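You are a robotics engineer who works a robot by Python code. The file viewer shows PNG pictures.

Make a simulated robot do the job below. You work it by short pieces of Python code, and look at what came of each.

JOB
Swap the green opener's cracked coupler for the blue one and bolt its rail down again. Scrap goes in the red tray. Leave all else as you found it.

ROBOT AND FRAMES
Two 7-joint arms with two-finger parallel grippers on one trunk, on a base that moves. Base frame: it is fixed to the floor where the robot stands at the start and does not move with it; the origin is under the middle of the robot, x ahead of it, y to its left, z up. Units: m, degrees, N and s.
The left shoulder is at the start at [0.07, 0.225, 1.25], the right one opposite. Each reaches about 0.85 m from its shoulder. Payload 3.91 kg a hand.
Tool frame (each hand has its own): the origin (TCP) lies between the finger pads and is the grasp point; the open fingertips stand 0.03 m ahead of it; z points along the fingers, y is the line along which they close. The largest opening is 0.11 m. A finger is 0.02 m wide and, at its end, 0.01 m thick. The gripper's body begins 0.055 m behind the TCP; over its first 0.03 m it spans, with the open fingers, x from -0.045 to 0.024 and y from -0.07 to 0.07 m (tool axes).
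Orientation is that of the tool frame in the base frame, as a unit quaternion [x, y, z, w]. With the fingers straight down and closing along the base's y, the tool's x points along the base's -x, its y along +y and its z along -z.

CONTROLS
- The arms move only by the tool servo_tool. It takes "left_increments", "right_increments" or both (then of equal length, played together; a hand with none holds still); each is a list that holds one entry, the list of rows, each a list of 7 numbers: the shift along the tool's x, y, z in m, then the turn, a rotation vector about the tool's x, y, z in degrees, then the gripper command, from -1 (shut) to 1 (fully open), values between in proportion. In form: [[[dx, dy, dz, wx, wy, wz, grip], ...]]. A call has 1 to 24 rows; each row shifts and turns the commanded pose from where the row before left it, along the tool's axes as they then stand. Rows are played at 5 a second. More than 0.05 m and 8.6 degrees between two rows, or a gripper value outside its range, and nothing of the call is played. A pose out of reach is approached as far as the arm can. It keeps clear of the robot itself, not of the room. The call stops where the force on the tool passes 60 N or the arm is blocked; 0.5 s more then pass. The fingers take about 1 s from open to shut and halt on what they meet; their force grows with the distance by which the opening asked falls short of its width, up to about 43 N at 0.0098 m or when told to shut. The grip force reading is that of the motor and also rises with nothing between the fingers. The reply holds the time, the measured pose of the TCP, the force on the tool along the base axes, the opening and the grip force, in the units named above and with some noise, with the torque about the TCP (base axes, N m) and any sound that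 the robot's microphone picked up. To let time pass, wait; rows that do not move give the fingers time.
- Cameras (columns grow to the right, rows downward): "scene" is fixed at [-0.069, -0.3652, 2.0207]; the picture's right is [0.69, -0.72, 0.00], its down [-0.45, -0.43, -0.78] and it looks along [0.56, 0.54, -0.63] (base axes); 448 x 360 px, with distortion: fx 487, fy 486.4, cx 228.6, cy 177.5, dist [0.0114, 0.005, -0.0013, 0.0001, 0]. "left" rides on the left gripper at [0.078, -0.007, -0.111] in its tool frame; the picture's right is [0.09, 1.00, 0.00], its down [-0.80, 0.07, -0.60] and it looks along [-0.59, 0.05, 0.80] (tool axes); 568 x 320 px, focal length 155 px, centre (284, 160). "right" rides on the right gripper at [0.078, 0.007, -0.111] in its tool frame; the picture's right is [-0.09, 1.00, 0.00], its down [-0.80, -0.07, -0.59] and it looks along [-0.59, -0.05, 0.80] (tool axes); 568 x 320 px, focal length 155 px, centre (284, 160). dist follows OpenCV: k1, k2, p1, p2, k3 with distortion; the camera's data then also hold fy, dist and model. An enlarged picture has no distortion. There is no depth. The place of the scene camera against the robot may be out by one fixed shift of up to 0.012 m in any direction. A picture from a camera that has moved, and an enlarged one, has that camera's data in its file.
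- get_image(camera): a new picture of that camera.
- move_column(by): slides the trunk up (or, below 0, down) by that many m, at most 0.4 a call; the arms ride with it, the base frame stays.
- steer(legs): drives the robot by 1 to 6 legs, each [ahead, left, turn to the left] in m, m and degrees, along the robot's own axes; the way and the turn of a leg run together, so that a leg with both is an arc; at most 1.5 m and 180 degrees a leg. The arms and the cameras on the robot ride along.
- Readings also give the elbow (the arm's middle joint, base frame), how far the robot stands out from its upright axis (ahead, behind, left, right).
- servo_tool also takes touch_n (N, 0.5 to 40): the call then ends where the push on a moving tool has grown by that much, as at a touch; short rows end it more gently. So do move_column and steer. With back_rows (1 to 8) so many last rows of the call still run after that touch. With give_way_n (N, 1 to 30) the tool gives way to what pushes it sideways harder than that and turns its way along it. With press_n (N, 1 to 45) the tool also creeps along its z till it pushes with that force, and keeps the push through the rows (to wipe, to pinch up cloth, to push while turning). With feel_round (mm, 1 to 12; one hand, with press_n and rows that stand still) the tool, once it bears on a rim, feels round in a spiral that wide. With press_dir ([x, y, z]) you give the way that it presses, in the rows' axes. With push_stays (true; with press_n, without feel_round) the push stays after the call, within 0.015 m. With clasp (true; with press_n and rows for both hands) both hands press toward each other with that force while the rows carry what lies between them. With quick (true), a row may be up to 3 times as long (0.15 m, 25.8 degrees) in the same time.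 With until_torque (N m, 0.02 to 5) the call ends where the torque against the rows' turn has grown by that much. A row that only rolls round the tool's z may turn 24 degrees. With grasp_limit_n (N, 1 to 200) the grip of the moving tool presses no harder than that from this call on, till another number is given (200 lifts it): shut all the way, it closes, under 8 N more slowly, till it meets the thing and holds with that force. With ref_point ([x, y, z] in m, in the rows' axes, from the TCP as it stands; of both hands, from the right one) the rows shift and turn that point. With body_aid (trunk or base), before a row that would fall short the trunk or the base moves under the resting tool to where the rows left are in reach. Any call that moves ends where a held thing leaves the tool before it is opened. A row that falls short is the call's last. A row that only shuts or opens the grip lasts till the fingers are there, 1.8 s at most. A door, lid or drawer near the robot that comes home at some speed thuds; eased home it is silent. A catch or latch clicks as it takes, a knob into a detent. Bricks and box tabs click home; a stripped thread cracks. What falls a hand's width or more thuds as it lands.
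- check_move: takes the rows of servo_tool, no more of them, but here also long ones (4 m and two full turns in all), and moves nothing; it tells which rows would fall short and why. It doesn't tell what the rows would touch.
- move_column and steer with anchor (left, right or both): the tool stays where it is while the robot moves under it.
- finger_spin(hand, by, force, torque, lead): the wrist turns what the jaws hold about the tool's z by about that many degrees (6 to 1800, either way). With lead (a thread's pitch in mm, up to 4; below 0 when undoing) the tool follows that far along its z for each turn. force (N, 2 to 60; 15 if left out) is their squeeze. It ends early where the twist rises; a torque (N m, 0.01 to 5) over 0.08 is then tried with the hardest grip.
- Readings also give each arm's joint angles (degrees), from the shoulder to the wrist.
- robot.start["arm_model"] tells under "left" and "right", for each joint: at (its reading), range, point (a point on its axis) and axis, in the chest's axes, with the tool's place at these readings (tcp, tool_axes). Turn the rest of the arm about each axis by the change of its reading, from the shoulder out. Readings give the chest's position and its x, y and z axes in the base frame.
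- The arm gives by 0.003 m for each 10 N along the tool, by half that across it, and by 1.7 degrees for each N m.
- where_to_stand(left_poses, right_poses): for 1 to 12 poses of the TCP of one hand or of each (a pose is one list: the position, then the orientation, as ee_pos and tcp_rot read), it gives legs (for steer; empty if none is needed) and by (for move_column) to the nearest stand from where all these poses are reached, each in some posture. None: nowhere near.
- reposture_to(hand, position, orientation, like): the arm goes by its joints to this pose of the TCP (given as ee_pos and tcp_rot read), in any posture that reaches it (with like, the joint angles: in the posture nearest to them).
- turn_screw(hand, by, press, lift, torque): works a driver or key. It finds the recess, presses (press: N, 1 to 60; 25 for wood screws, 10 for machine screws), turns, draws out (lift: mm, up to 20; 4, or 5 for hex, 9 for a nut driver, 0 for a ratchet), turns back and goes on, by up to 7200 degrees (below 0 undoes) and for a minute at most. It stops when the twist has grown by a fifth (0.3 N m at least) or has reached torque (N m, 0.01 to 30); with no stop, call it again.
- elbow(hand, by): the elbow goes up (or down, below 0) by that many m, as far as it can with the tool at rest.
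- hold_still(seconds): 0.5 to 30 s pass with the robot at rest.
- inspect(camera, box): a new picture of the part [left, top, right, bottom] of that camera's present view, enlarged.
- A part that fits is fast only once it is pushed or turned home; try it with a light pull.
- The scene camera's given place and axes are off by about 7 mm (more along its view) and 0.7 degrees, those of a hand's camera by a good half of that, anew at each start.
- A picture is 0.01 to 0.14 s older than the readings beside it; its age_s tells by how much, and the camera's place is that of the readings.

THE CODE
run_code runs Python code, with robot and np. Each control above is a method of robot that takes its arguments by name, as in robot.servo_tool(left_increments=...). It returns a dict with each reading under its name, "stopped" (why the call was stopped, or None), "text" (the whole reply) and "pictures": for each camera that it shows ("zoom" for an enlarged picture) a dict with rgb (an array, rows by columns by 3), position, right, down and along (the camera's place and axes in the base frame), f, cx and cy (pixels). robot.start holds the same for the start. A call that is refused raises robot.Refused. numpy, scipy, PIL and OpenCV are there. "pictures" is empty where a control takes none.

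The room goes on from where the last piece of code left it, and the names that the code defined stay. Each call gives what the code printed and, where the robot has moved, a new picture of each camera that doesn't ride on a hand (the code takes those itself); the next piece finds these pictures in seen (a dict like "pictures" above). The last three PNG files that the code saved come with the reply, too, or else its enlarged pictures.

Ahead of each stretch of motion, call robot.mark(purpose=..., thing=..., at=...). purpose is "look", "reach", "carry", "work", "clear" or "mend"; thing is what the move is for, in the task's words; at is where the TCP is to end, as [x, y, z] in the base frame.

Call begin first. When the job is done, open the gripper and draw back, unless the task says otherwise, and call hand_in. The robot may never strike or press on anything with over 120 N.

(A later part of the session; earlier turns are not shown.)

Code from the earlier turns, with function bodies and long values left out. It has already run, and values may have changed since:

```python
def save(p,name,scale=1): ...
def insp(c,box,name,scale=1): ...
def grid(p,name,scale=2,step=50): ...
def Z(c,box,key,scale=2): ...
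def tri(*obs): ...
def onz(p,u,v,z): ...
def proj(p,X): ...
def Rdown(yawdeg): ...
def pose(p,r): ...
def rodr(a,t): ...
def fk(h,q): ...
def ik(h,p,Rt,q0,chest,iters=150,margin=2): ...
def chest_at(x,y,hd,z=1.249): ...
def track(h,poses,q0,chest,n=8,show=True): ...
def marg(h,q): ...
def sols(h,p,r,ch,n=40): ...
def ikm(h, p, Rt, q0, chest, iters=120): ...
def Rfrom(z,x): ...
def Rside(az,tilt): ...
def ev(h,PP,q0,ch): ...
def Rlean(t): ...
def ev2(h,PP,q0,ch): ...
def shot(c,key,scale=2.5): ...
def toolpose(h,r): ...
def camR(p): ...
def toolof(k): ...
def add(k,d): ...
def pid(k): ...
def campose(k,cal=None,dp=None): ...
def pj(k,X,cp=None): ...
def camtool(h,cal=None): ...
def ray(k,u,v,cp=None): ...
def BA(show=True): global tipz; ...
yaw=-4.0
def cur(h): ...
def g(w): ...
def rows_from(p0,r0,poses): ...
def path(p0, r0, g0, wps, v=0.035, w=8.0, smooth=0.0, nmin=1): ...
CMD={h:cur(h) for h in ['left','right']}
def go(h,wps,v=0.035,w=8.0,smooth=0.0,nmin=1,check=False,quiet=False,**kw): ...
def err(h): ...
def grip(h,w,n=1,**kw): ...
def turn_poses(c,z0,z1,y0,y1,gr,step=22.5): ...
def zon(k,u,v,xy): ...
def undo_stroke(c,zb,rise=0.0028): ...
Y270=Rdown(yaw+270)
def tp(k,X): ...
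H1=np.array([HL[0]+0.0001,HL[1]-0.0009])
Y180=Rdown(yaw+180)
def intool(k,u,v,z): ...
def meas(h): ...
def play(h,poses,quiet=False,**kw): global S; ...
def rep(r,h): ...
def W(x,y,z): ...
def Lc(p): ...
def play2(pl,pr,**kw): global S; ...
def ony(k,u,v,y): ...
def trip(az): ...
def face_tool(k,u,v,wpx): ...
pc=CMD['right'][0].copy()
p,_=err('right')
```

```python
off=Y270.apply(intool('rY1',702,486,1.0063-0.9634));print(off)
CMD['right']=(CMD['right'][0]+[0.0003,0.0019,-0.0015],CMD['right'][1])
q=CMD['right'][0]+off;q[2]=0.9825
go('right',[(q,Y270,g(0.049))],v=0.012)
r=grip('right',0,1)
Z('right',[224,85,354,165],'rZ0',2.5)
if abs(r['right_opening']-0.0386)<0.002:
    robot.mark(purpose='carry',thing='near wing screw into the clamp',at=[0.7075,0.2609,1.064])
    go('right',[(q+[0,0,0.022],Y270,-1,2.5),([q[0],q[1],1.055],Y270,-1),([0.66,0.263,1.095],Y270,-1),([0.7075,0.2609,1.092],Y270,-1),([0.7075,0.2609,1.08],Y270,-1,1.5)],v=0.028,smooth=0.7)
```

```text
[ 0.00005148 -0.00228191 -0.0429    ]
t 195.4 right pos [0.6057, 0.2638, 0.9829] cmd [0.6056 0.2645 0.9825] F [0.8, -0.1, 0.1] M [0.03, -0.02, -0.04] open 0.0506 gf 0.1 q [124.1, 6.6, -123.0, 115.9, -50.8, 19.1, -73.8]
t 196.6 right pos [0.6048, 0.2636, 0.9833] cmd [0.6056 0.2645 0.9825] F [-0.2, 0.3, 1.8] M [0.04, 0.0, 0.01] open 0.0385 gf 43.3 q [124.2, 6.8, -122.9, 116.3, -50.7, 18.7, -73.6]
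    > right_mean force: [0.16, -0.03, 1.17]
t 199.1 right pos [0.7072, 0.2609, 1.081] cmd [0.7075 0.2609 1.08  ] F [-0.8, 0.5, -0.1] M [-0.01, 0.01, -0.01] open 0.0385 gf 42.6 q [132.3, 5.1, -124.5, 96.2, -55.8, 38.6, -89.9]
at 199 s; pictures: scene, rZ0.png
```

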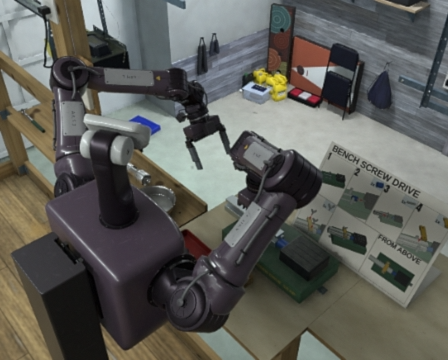

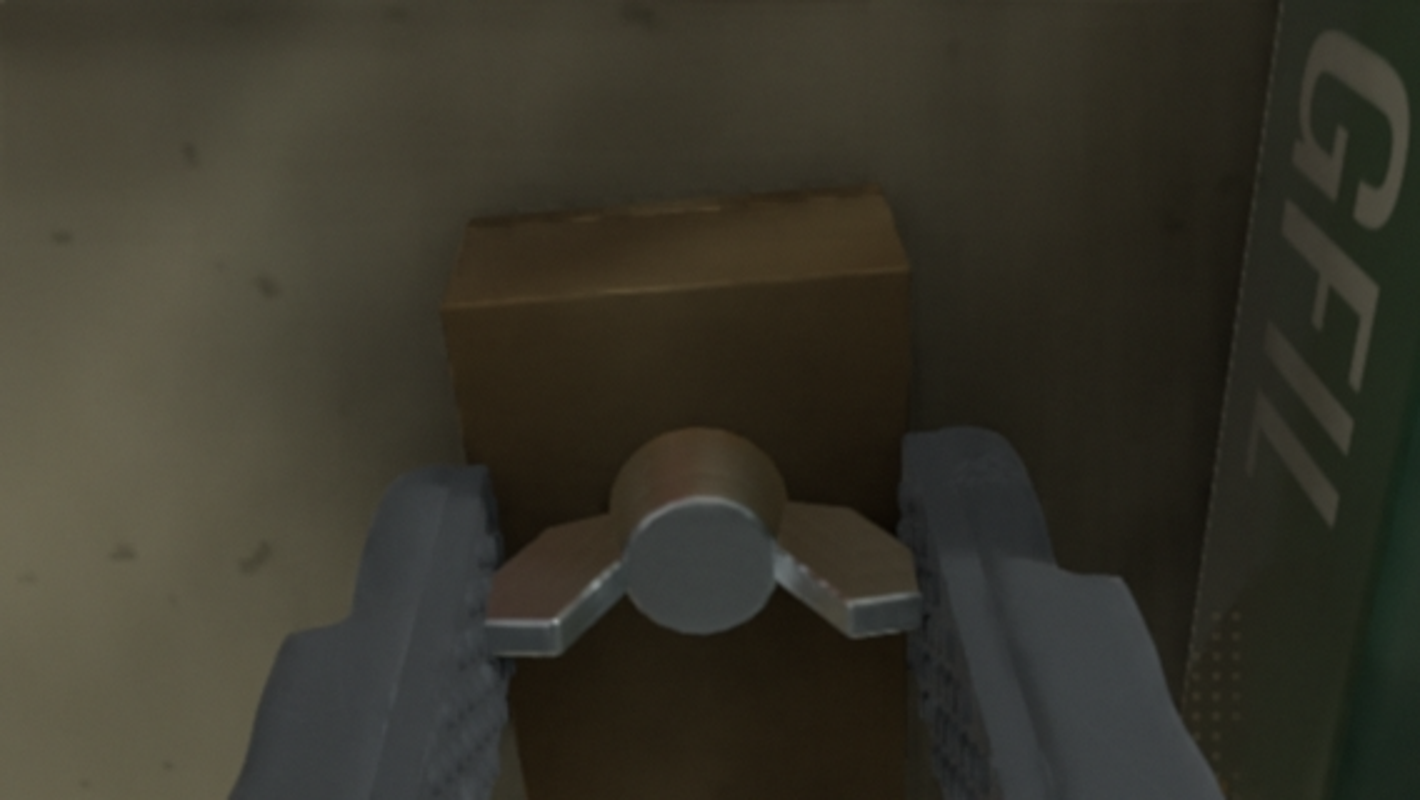

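```python
p,_=err('right')
Z('right',[224,85,354,165],'rZ1',2.5);Z('right',[264,118,314,152],'rZ2',2.5);Z('left',[244,135,294,170],'lZ1',2.5)
print(tp('rZ1',[0,0,p[2]-1.0272]),tp('rZ1',[0,0,0.0195]),tp('rZ2',[0,0,p[2]-1.0272]))
```

```text
at [0.707  0.2596 1.0807] minus cmd (mm) [-0.5 -1.3  0.7] rot [-0.08  0.06 -0.16]
[697.5 424.6] [701.3 578. ] [680.6 222.6]
at 199 s; pictures: rZ1.png, rZ2.png, lZ1.png
```

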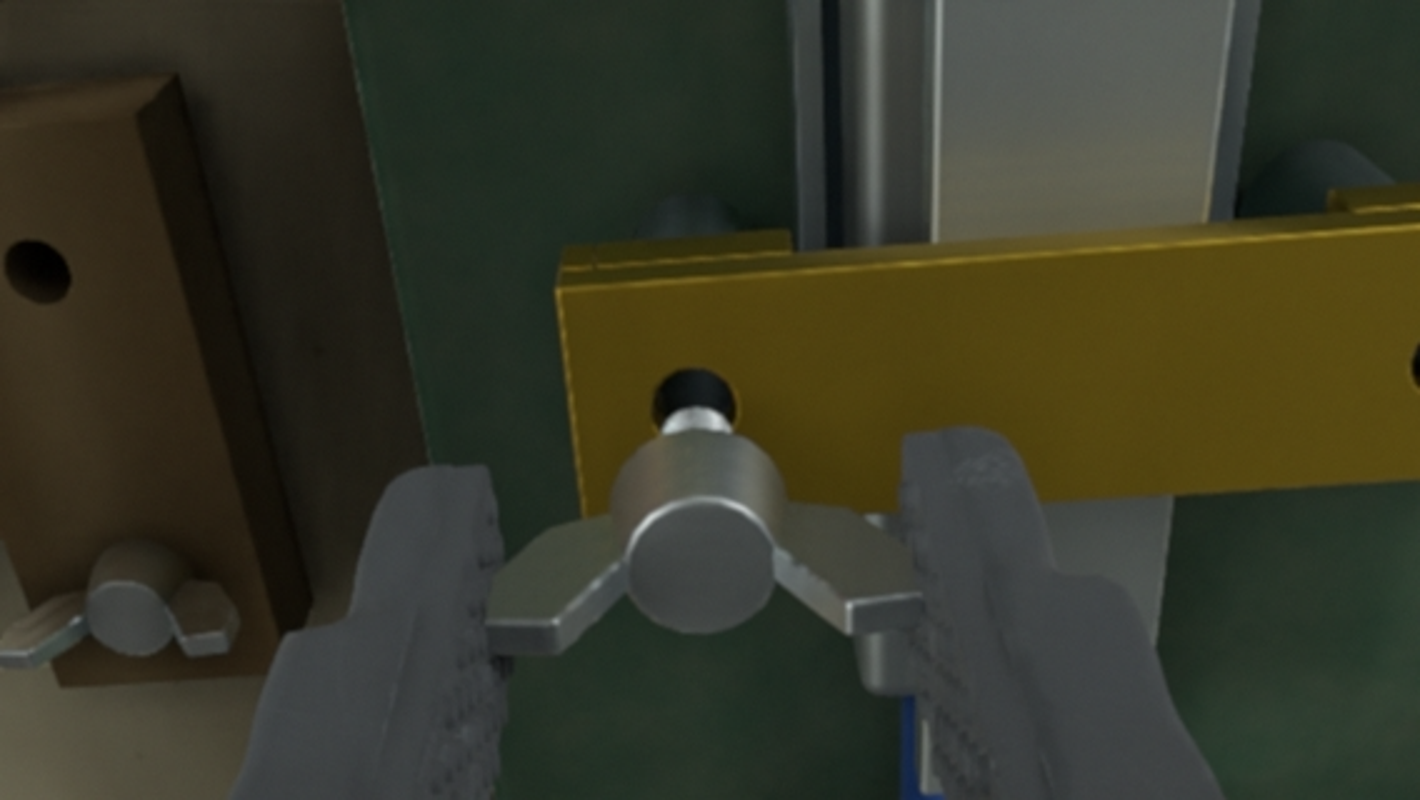

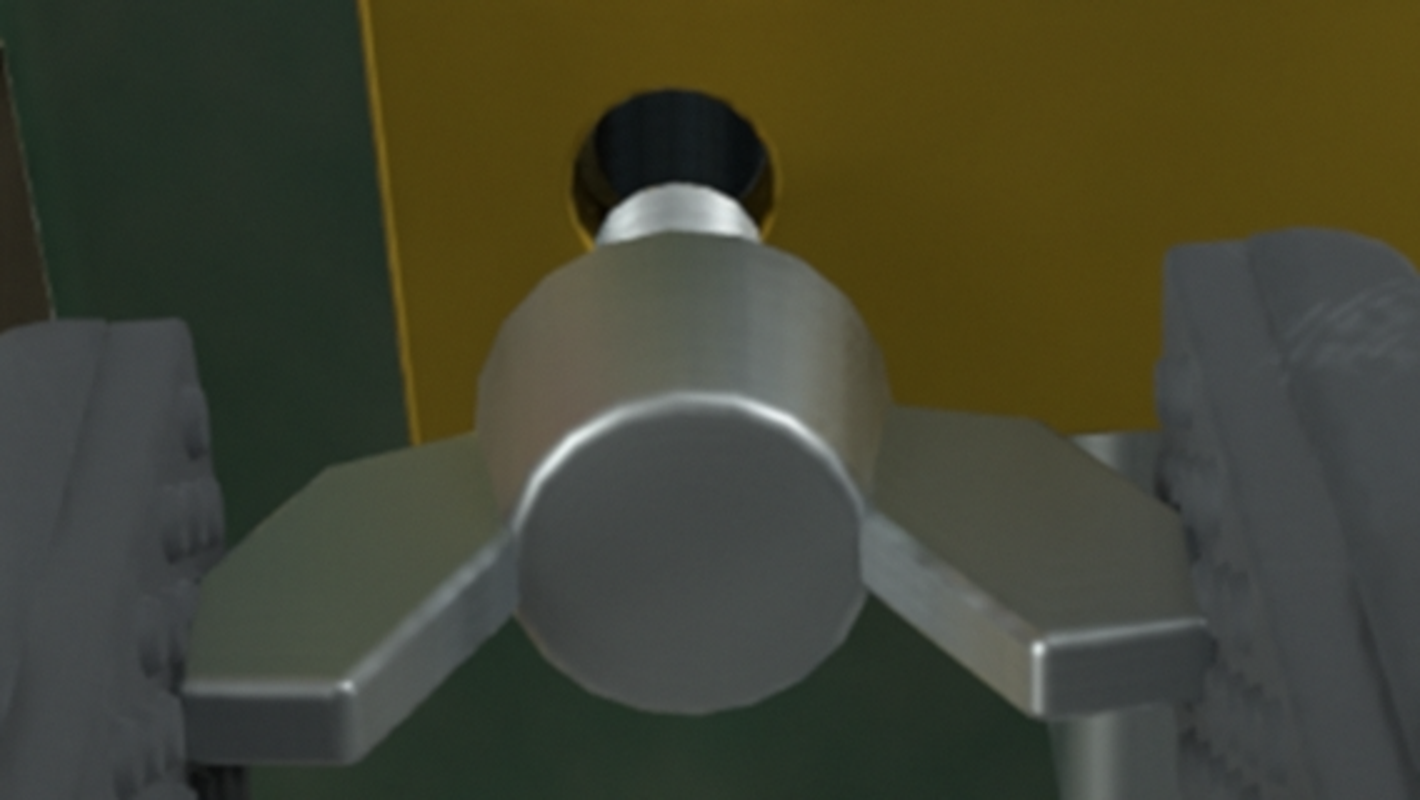

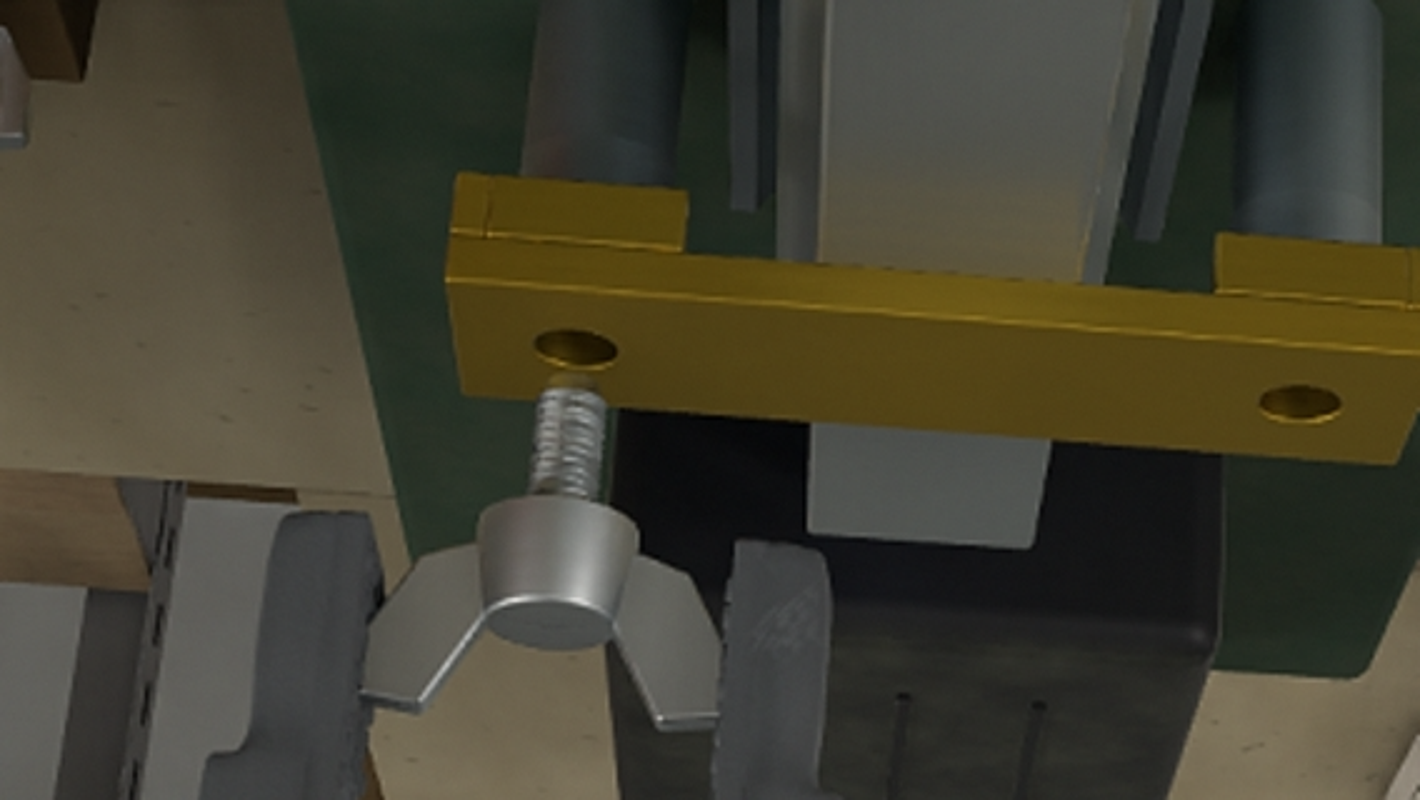

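```python
so=intool('rZ2',691,554,0.0195);ho=intool('rZ2',675,186,1.0808-1.0272);d=Y270.apply(ho-so);print(so,ho,d)
q=CMD['right'][0]+[d[0],d[1],0]
r=go('right',[([q[0],q[1],1.078],Y270,-1,1),([q[0],q[1],1.061],Y270,-1)],v=0.0025,touch_n=4)
```

```text
[0.00136511 0.00016303 0.0195    ] [ 0.00186109 -0.00013151  0.0536    ] [-0.00025923  0.00051532 -0.0341    ]
t 201.2 right pos [0.7062, 0.2593, 1.0704] cmd [0.7072 0.2614 1.0693] F [0.8, -0.9, 0.3] M [-0.02, -0.01, -0.03] open 0.0385 gf 42.3 q [130.9, 5.1, -124.8, 96.6, -55.2, 36.9, -89.3]
    > stopped in row 8 (right hand): the force on the tool changed by as much as was asked; the commanded pose now lies on the row's line, as far along as the tool got
at 201 s; pictures: scene
```

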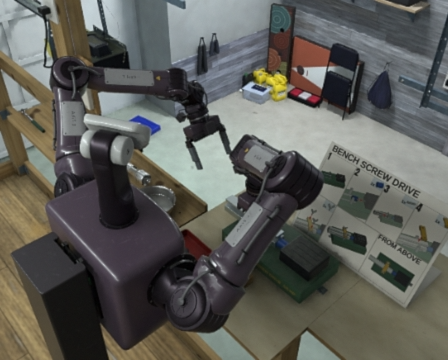

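```python
p,_=err('right')
Z('right',[224,85,354,165],'rZ3',2.5);Z('left',[244,135,294,170],'lZ3',2.5)
```

```text
at [0.7071 0.2609 1.0682] minus cmd (mm) [-0.1 -0.5 -1.1] rot [-0.09  0.   -0.25]
at 201 s; pictures: rZ3.png, lZ3.png
```

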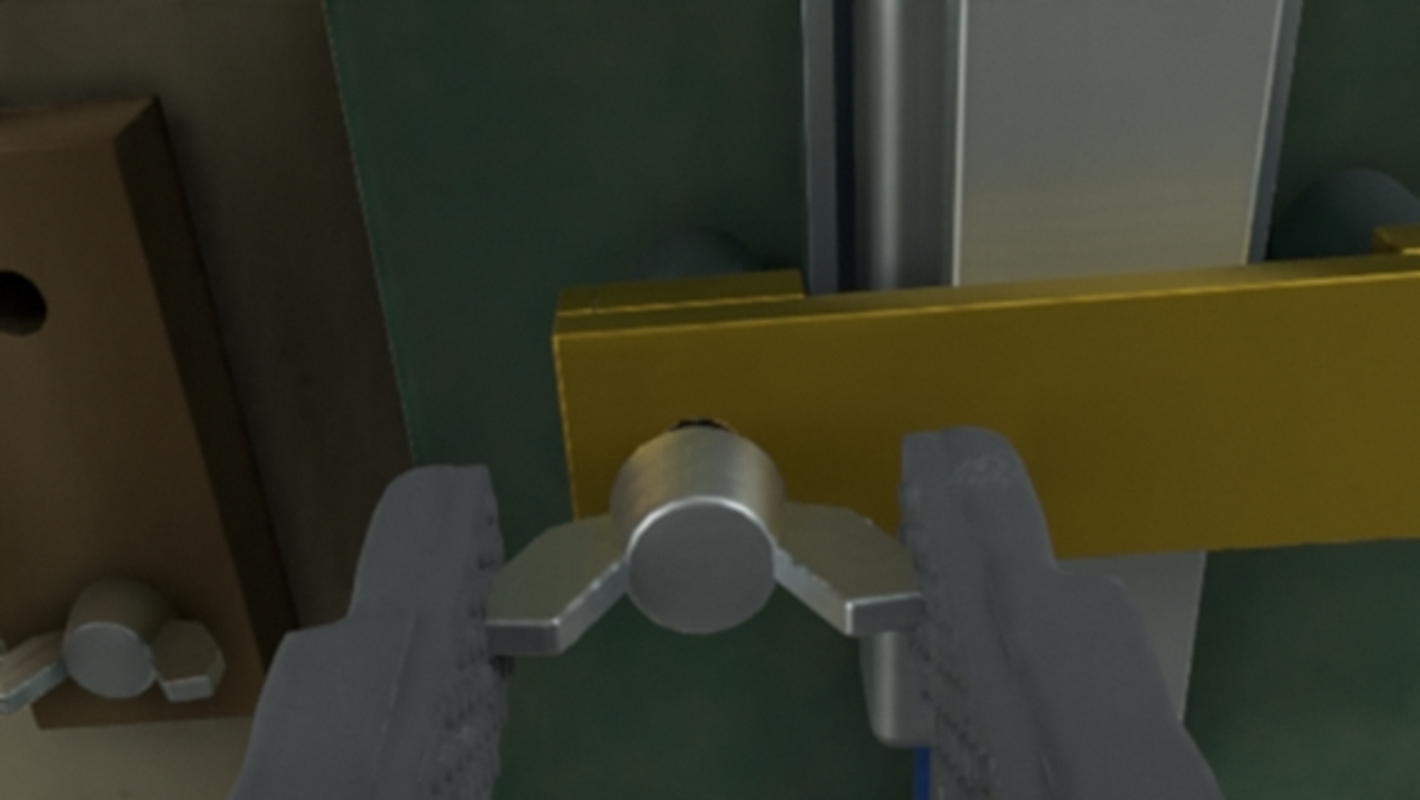

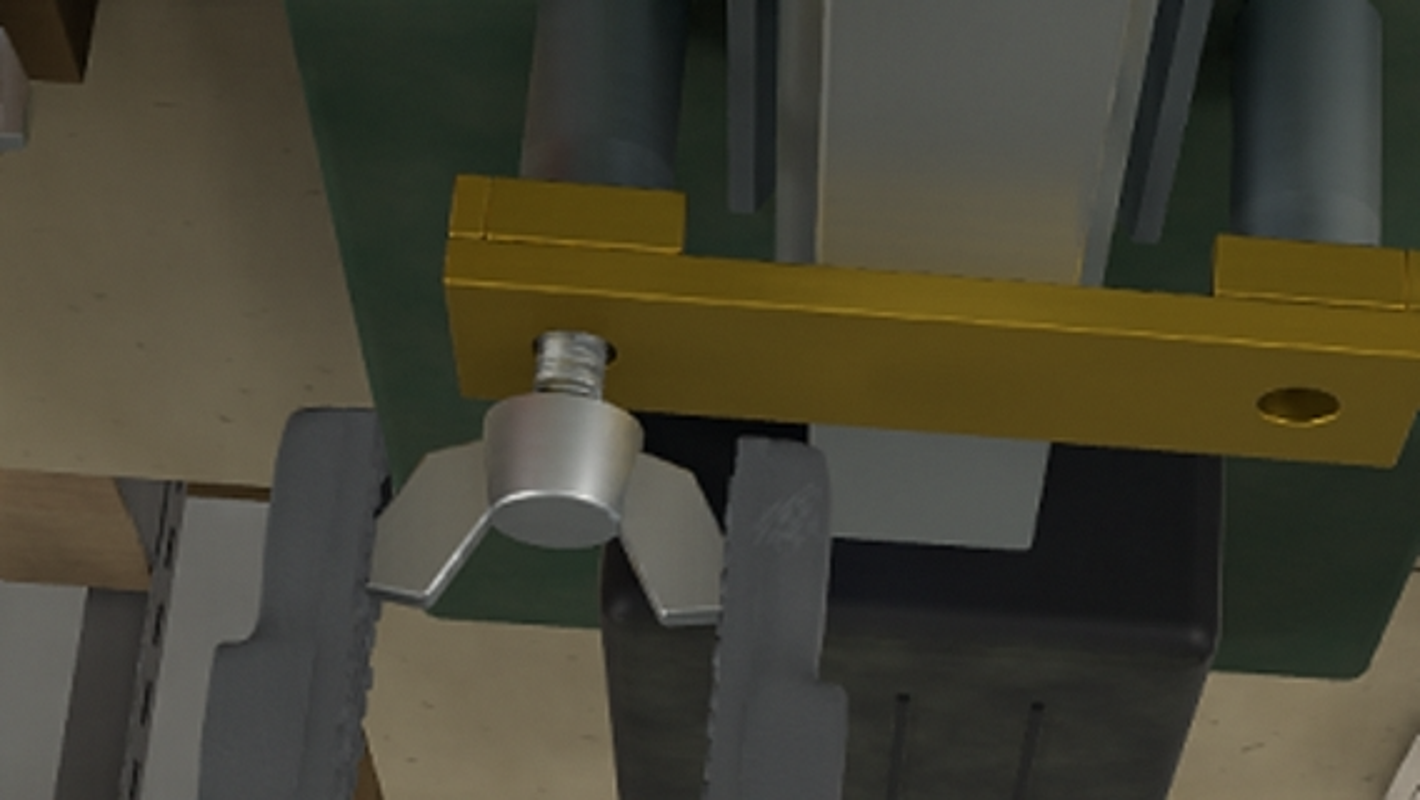

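```python
q=CMD['right'][0]+[0.0004,-0.0006,0.0003]
r=go('right',[(q,Y270,-1,1),([q[0],q[1],1.0605],Y270,-1)],v=0.002,touch_n=7)
err('right')
Z('right',[224,85,354,165],'rZ3',2.5);Z('left',[244,135,294,170],'lZ3',2.5)
```

```text
t 203.2 right pos [0.7067, 0.2596, 1.0642] cmd [0.7076 0.2608 1.0641] F [-1.7, -0.8, -0.6] M [-0.03, -0.14, 0.01] open 0.0385 gf 43.6 q [130.4, 4.9, -125.1, 96.4, -54.9, 36.4, -89.4]
    > stopped in row 7 (right hand): the force on the tool changed by as much as was asked; the commanded pose now lies on the row's line, as far along as the tool got
   at [0.7079 0.2606 1.064 ] minus cmd (mm) [ 0.3 -0.2 -0.1] rot [-0.07 -0.03 -0.15]
at 203 s; pictures: scene, rZ3.png, lZ3.png
```

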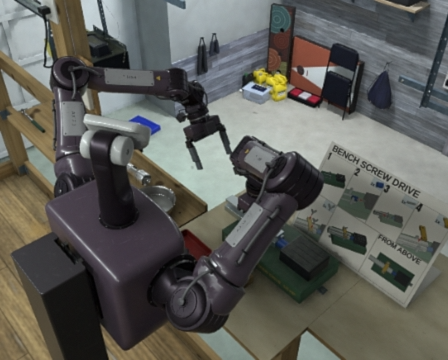

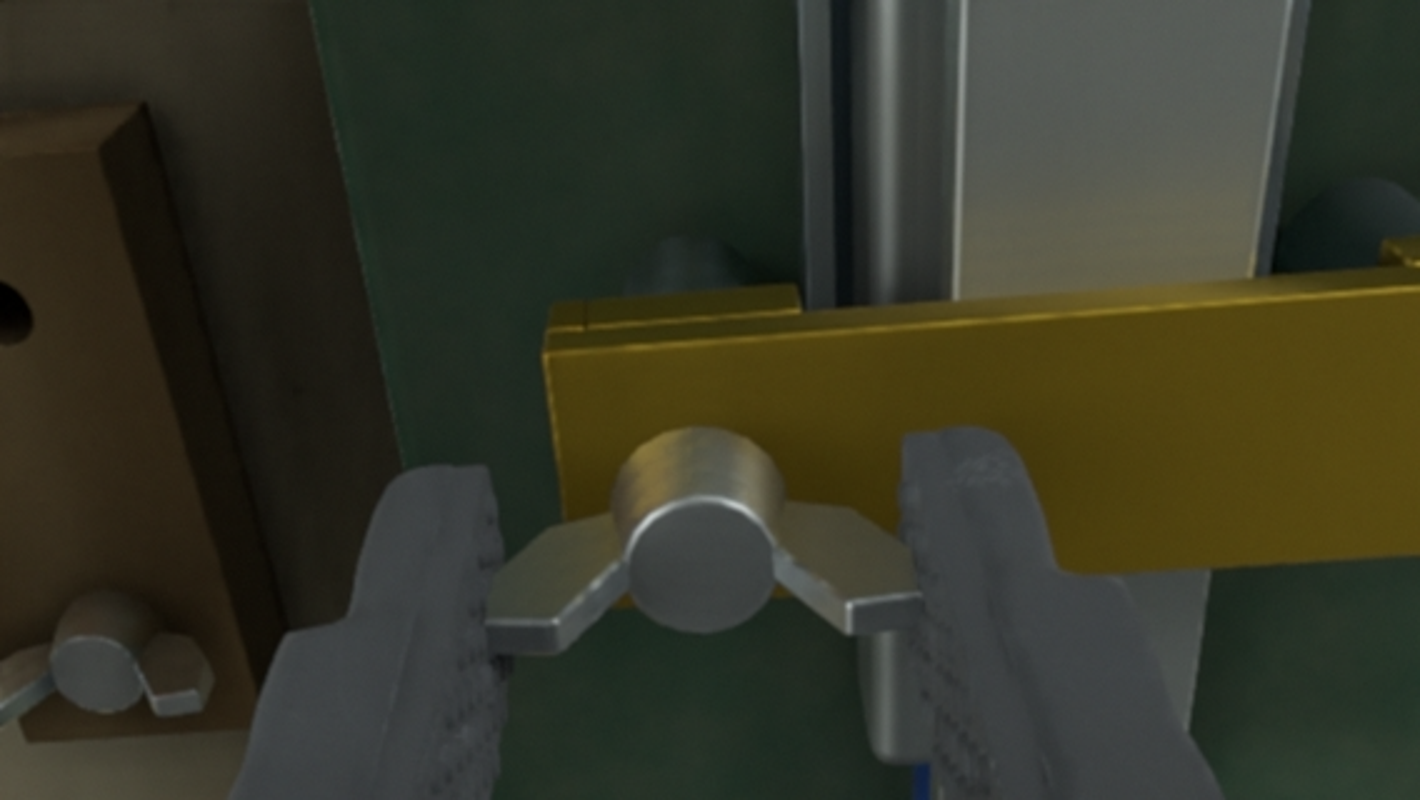

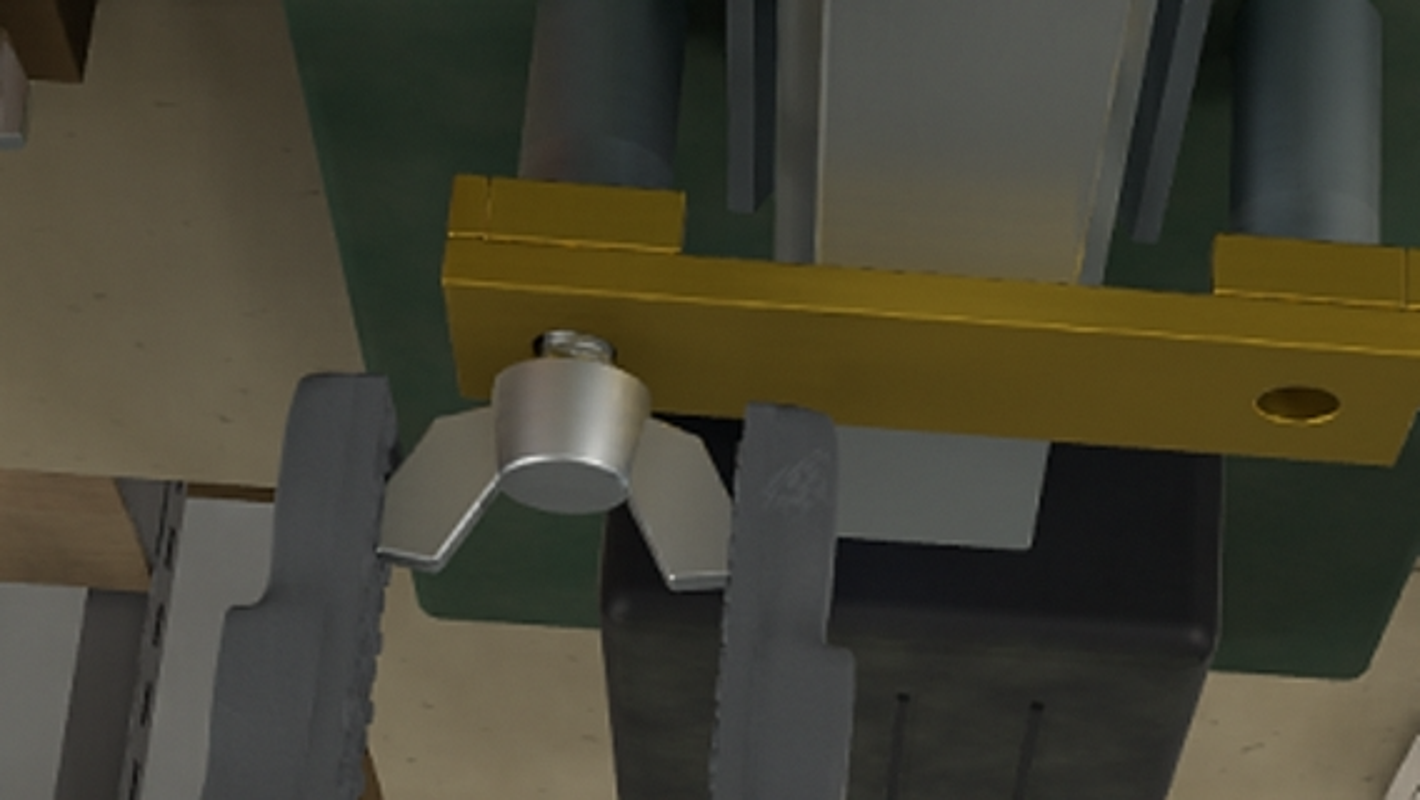

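```python
robot.mark(purpose='work',thing='near wing screw (screw it in)',at=[0.7075,0.2615,1.0585])
def line(r): print('t %.1f'%r['time'],'cmd',CMD['right'][0].round(4),r['right_ee_pos'],r['right_ft_force'],r['right_moment'],r['right_opening'],r['stopped'],[(k,r[k]) for k in r if k not in robot.start and 'joints allow' not in k and 'stopped' not in k])
def first_stroke(c,e,z0):
    ps=[]
    for s in np.linspace(0,1,11):
        rr=Rdown(yaw+270-180*s);ps.append((np.array([c[0],c[1],z0-0.0014-0.0006*s])-rr.apply([e,0,0]),rr,-1.0))
    r=play('right',ps,quiet=True,until_torque=0.35);line(r);return r
def back_stroke(c,zb,y0=90):
    ps=[(CMD['right'][0],CMD['right'][1],g(0.049))]+turn_poses(c,CMD['right'][0][2],zb,yaw+y0,yaw+270,g(0.049))
    return ps+[(ps[-1][0],ps[-1][1],-1.0)]
def in_stroke(c,zb,sink=0.0015):
    r=play('right',back_stroke(c,zb)+turn_poses(c,zb,zb-sink,yaw+270,yaw+90,-1.0),quiet=True);line(r);return r
C1=np.array([0.7075,0.2616])
r=first_stroke(C1,0.001,1.064);in1=180
Z('left',[244,135,294,170],'la1',2.5)
if not r['stopped']:
    r=in_stroke(C1,1.0636,0.002);in1+=180
Z('right',[224,85,354,165],'ra2',2.5);Z('left',[244,135,294,170],'la2',2.5)
```

```text
t 205.8 cmd [0.7076 0.2626 1.062 ] [0.7087, 0.2629, 1.0639] [2.3, 3.2, 3.1] [-0.01, 0.01, 0.04] 0.0385 None []
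t 211.9 cmd [0.7075 0.2616 1.0616] [0.7084, 0.262, 1.0632] [2.7, 2.4, 3.4] [0.16, 0.23, 0.0] 0.0385 None []
at 212 s; pictures: scene, la1.png, ra2.png, la2.png
```

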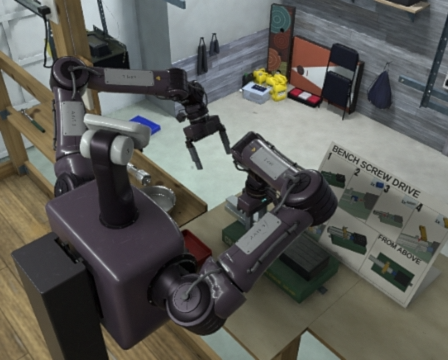

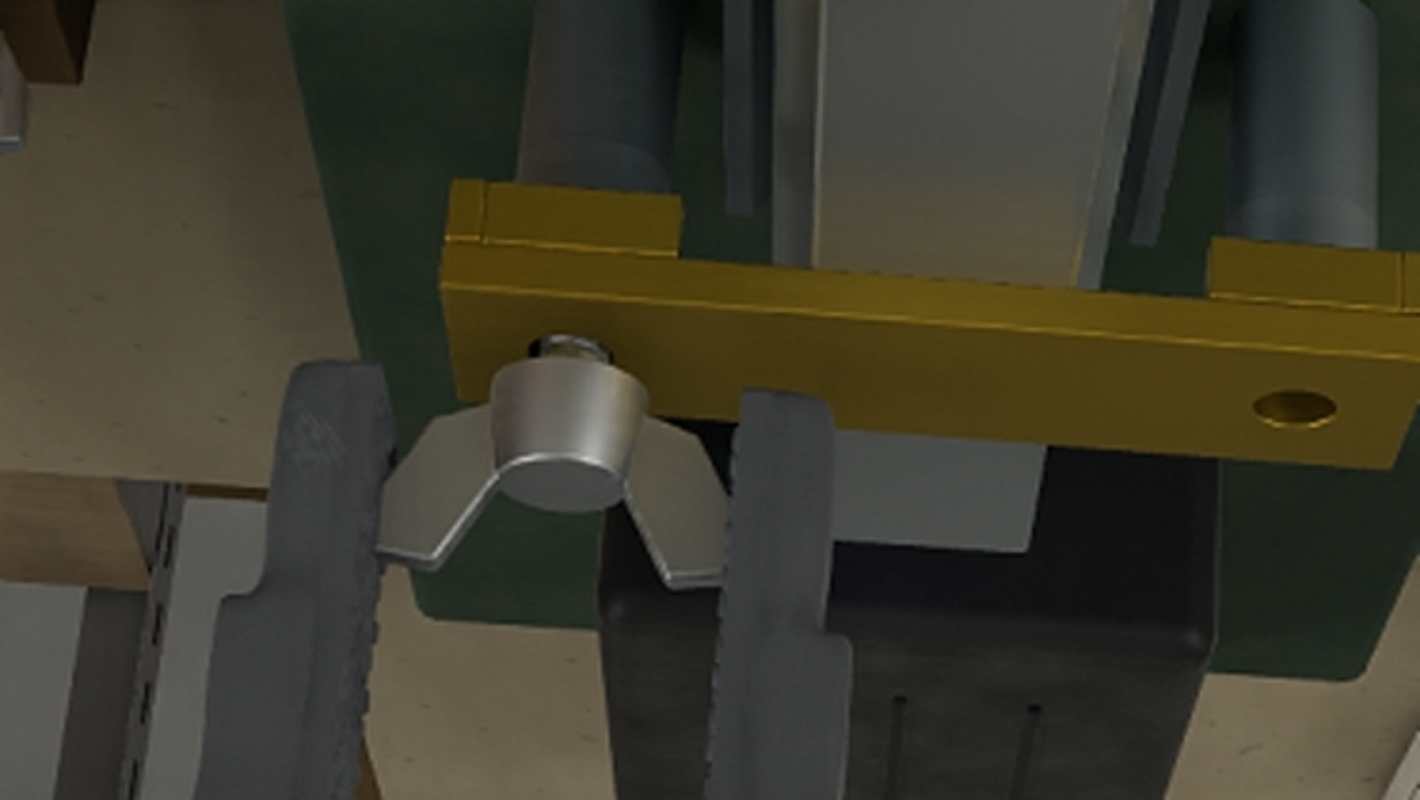

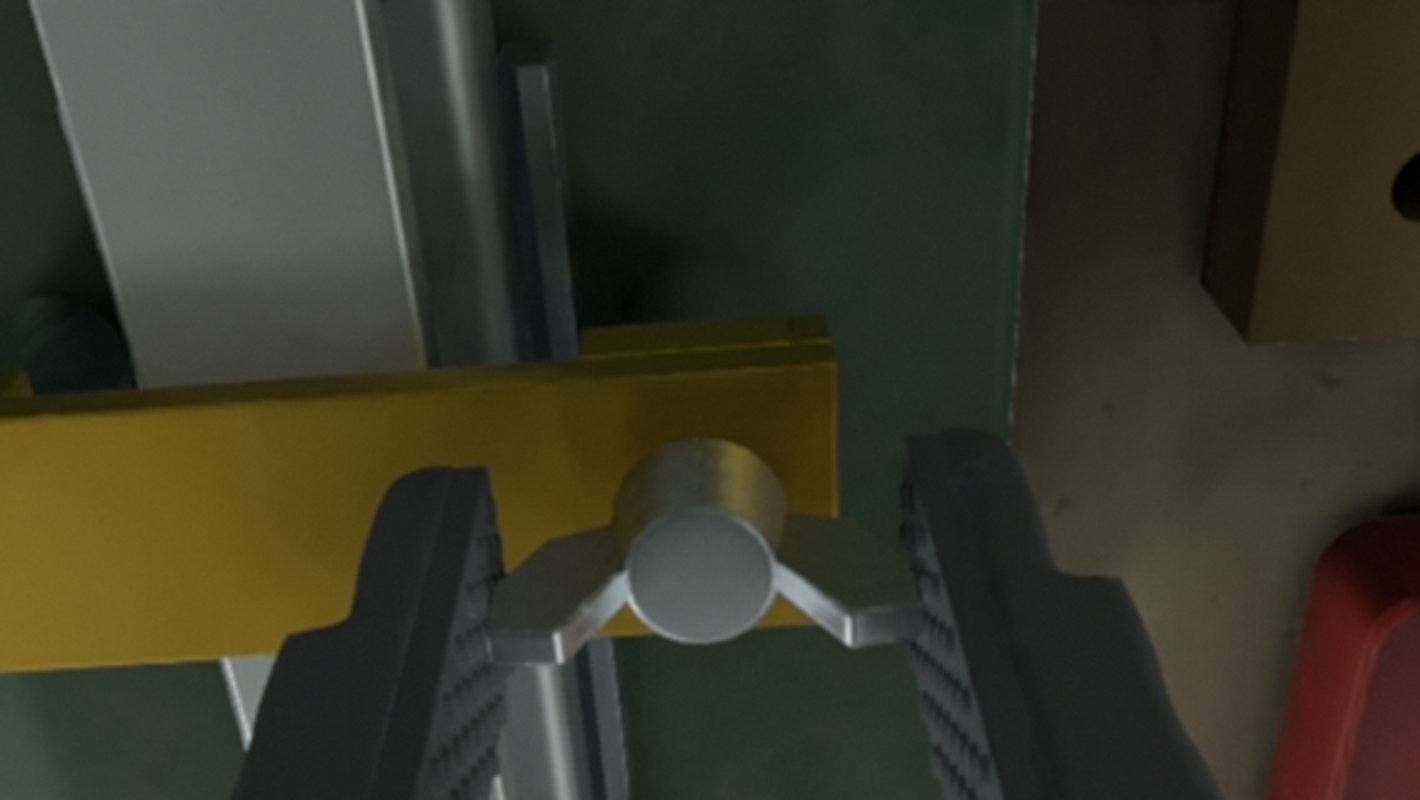

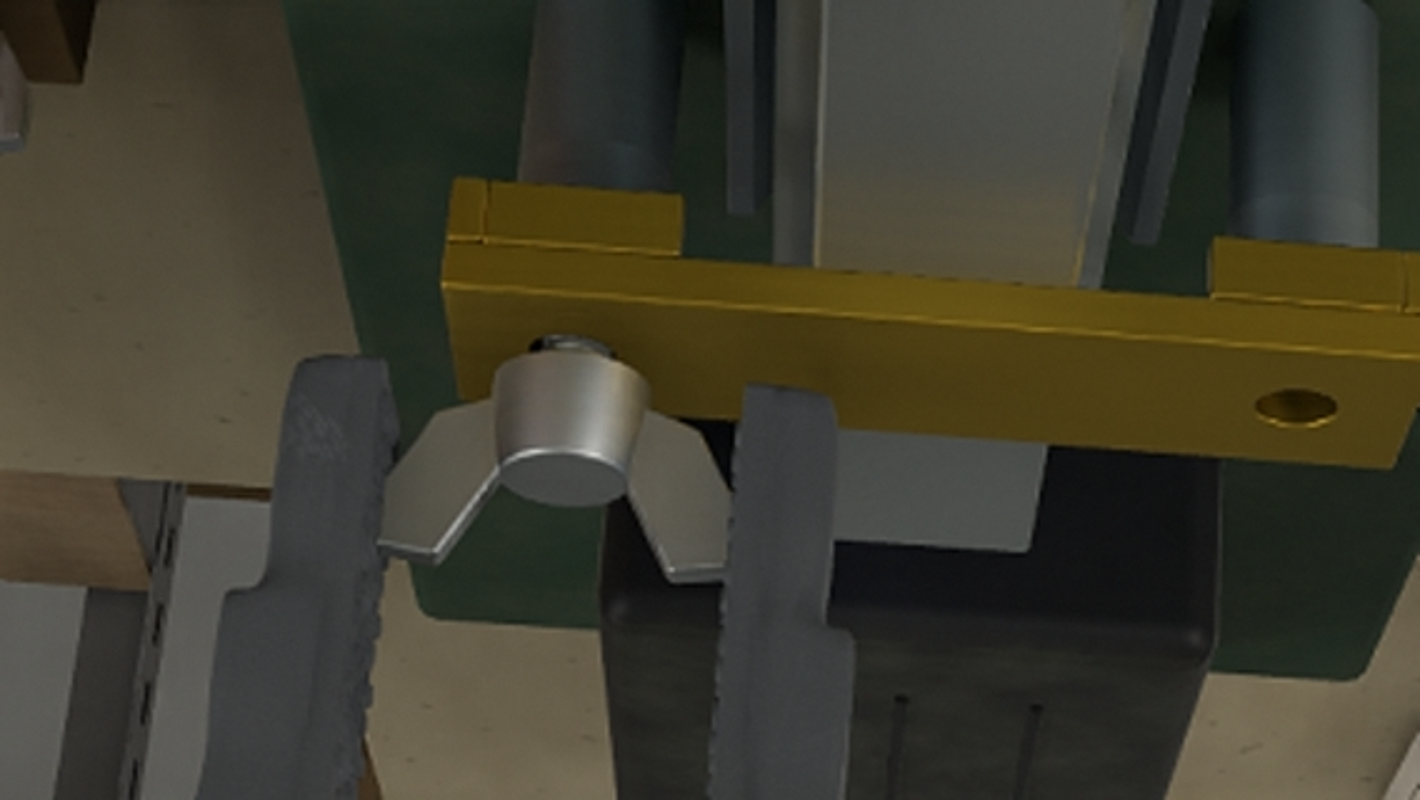

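```python
C1=C1+[0.0002,0.0002]
for i in range(4):
    r=in_stroke(C1,1.0642-0.00125*in1/360,0.0011);in1+=180
    if r['stopped'] or abs(r['right_moment'][2])>0.15 or abs(r['right_opening']-0.0386)>0.002: break
def yaw_of(rr):
    x=rr.apply([1,0,0]);return (np.degrees(np.arctan2(-x[1],-x[0]))-yaw)%360
def guarded(c,zb,tq,step=15):
    r=play('right',back_stroke(c,zb),quiet=True)
    if r['stopped']: return r
    r=play('right',turn_poses(c,zb,zb-0.001,yaw+270,yaw+90,-1.0,step),quiet=True,until_torque=tq);line(r);return r
if in1==1080:
    for i in range(3):
        r=guarded(C1,1.0642-0.00125*in1/360,0.2,22.5 if in1<1200 else 15)
        if r['stopped']: break
        in1+=180
        if r['right_moment'][2]>0.15: break
print(in1,yaw_of(cur('right')[1]))
Z('right',[224,85,354,165],'ra2',2.5);Z('left',[244,135,294,170],'la2',2.5)
```

```text
t 218.0 cmd [0.7077 0.2618 1.0618] [0.7063, 0.261, 1.0619] [2.5, 3.4, 0.3] [0.03, 0.01, 0.04] 0.0385 None []
t 223.3 cmd [0.7077 0.2618 1.0612] [0.7077, 0.2624, 1.0634] [2.4, 3.2, 0.2] [0.15, 0.11, 0.05] 0.0385 None []
t 228.5 cmd [0.7077 0.2618 1.0606] [0.7065, 0.2621, 1.0618] [2.8, 3.6, -0.2] [0.14, 0.16, 0.05] 0.0385 None []
t 234.7 cmd [0.7077 0.2618 1.06  ] [0.7065, 0.2618, 1.0616] [3.1, 2.7, 0.5] [0.04, 0.04, 0.06] 0.0385 None []
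t 241.1 cmd [0.7077 0.2618 1.0595] [0.7077, 0.2614, 1.0633] [2.9, 3.7, 0.1] [0.04, 0.03, 0.05] 0.0385 None []
t 247.9 cmd [0.7077 0.2618 1.0588] [0.7072, 0.2607, 1.0607] [1.9, 3.7, 0.2] [-0.02, 0.01, 0.04] 0.0385 None []
t 254.8 cmd [0.7077 0.2618 1.0582] [0.7071, 0.2607, 1.0605] [2.6, 3.4, 1.2] [-0.02, 0.02, 0.05] 0.0385 None []
1620 89.61055687564519
at 255 s; pictures: scene, ra2.png, la2.png
```

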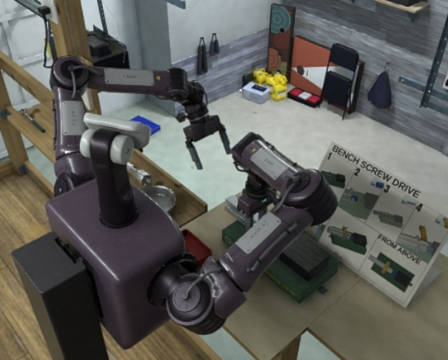

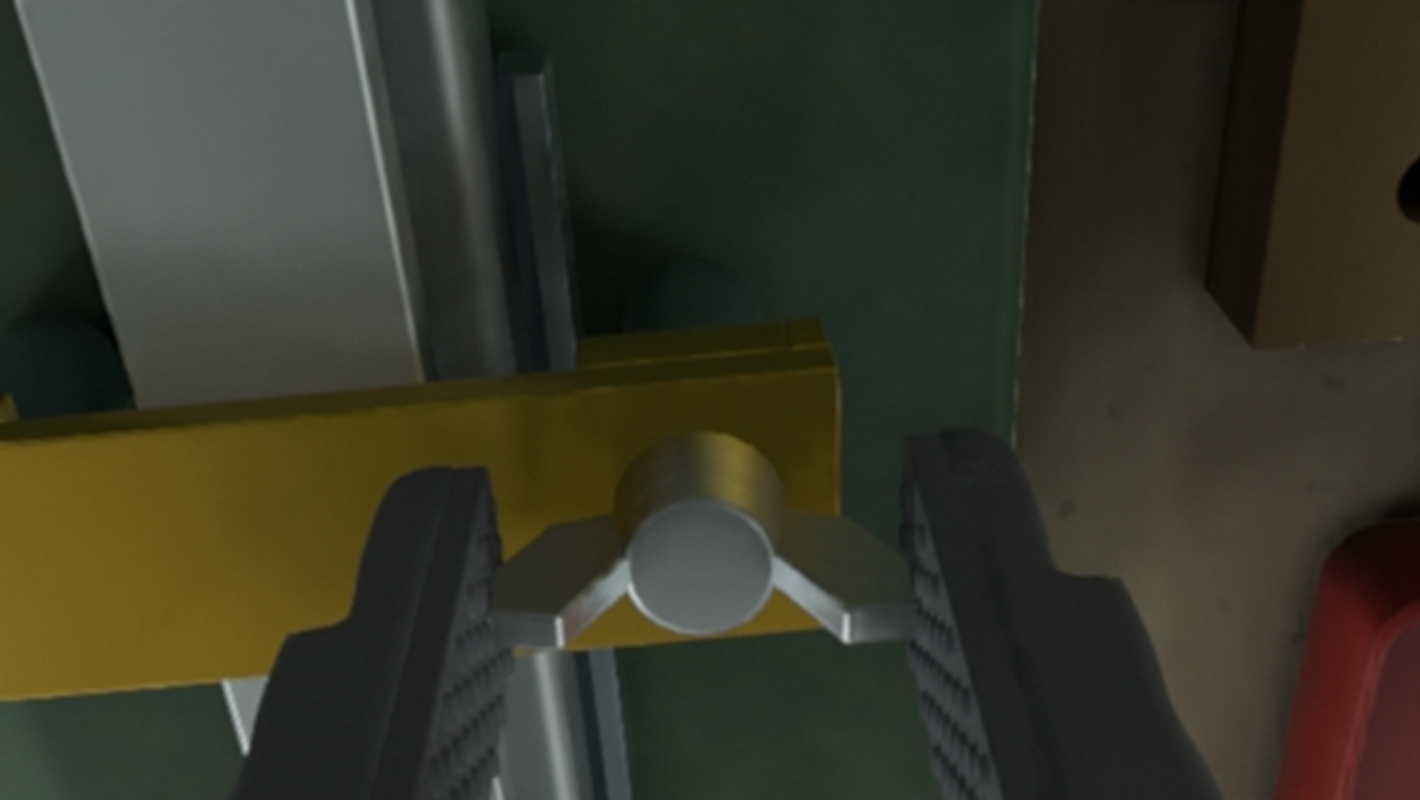

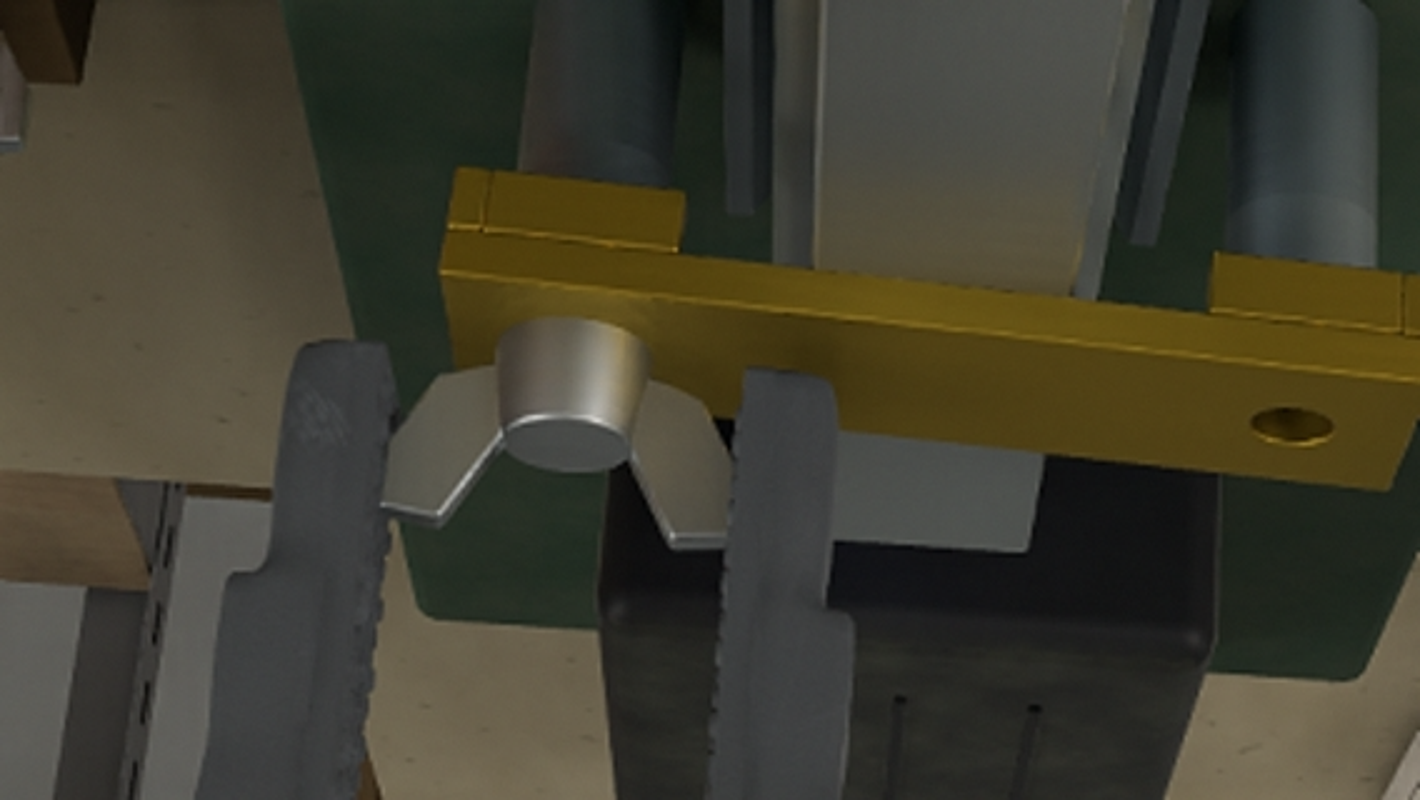

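```python
robot.mark(purpose='mend',thing='near wing screw (ease it back so the clamp lies level)',at=[float(C1[0]),float(C1[1]),1.059])
z=CMD['right'][0][2]
r=play('right',turn_poses(C1,z,z+0.0011,yaw+90,yaw+280,-1.0),quiet=True);line(r)
```

```text
t 257.1 cmd [0.7077 0.2618 1.0593] [0.707, 0.2603, 1.0611] [2.0, 0.9, 3.1] [0.01, 0.0, -0.05] 0.0385 None []
at 257 s; pictures: scene
```

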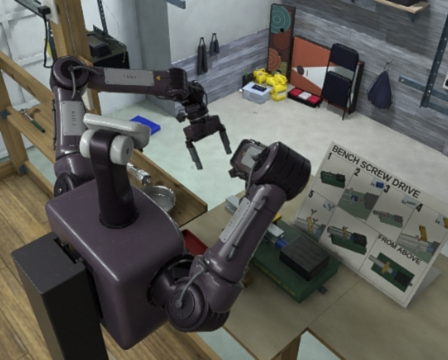

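```python
Z('right',[224,85,354,165],'ra3',2.5);Z('left',[244,135,294,170],'la3',2.5)
```

```text
at 257 s; pictures: ra3.png, la3.png
```

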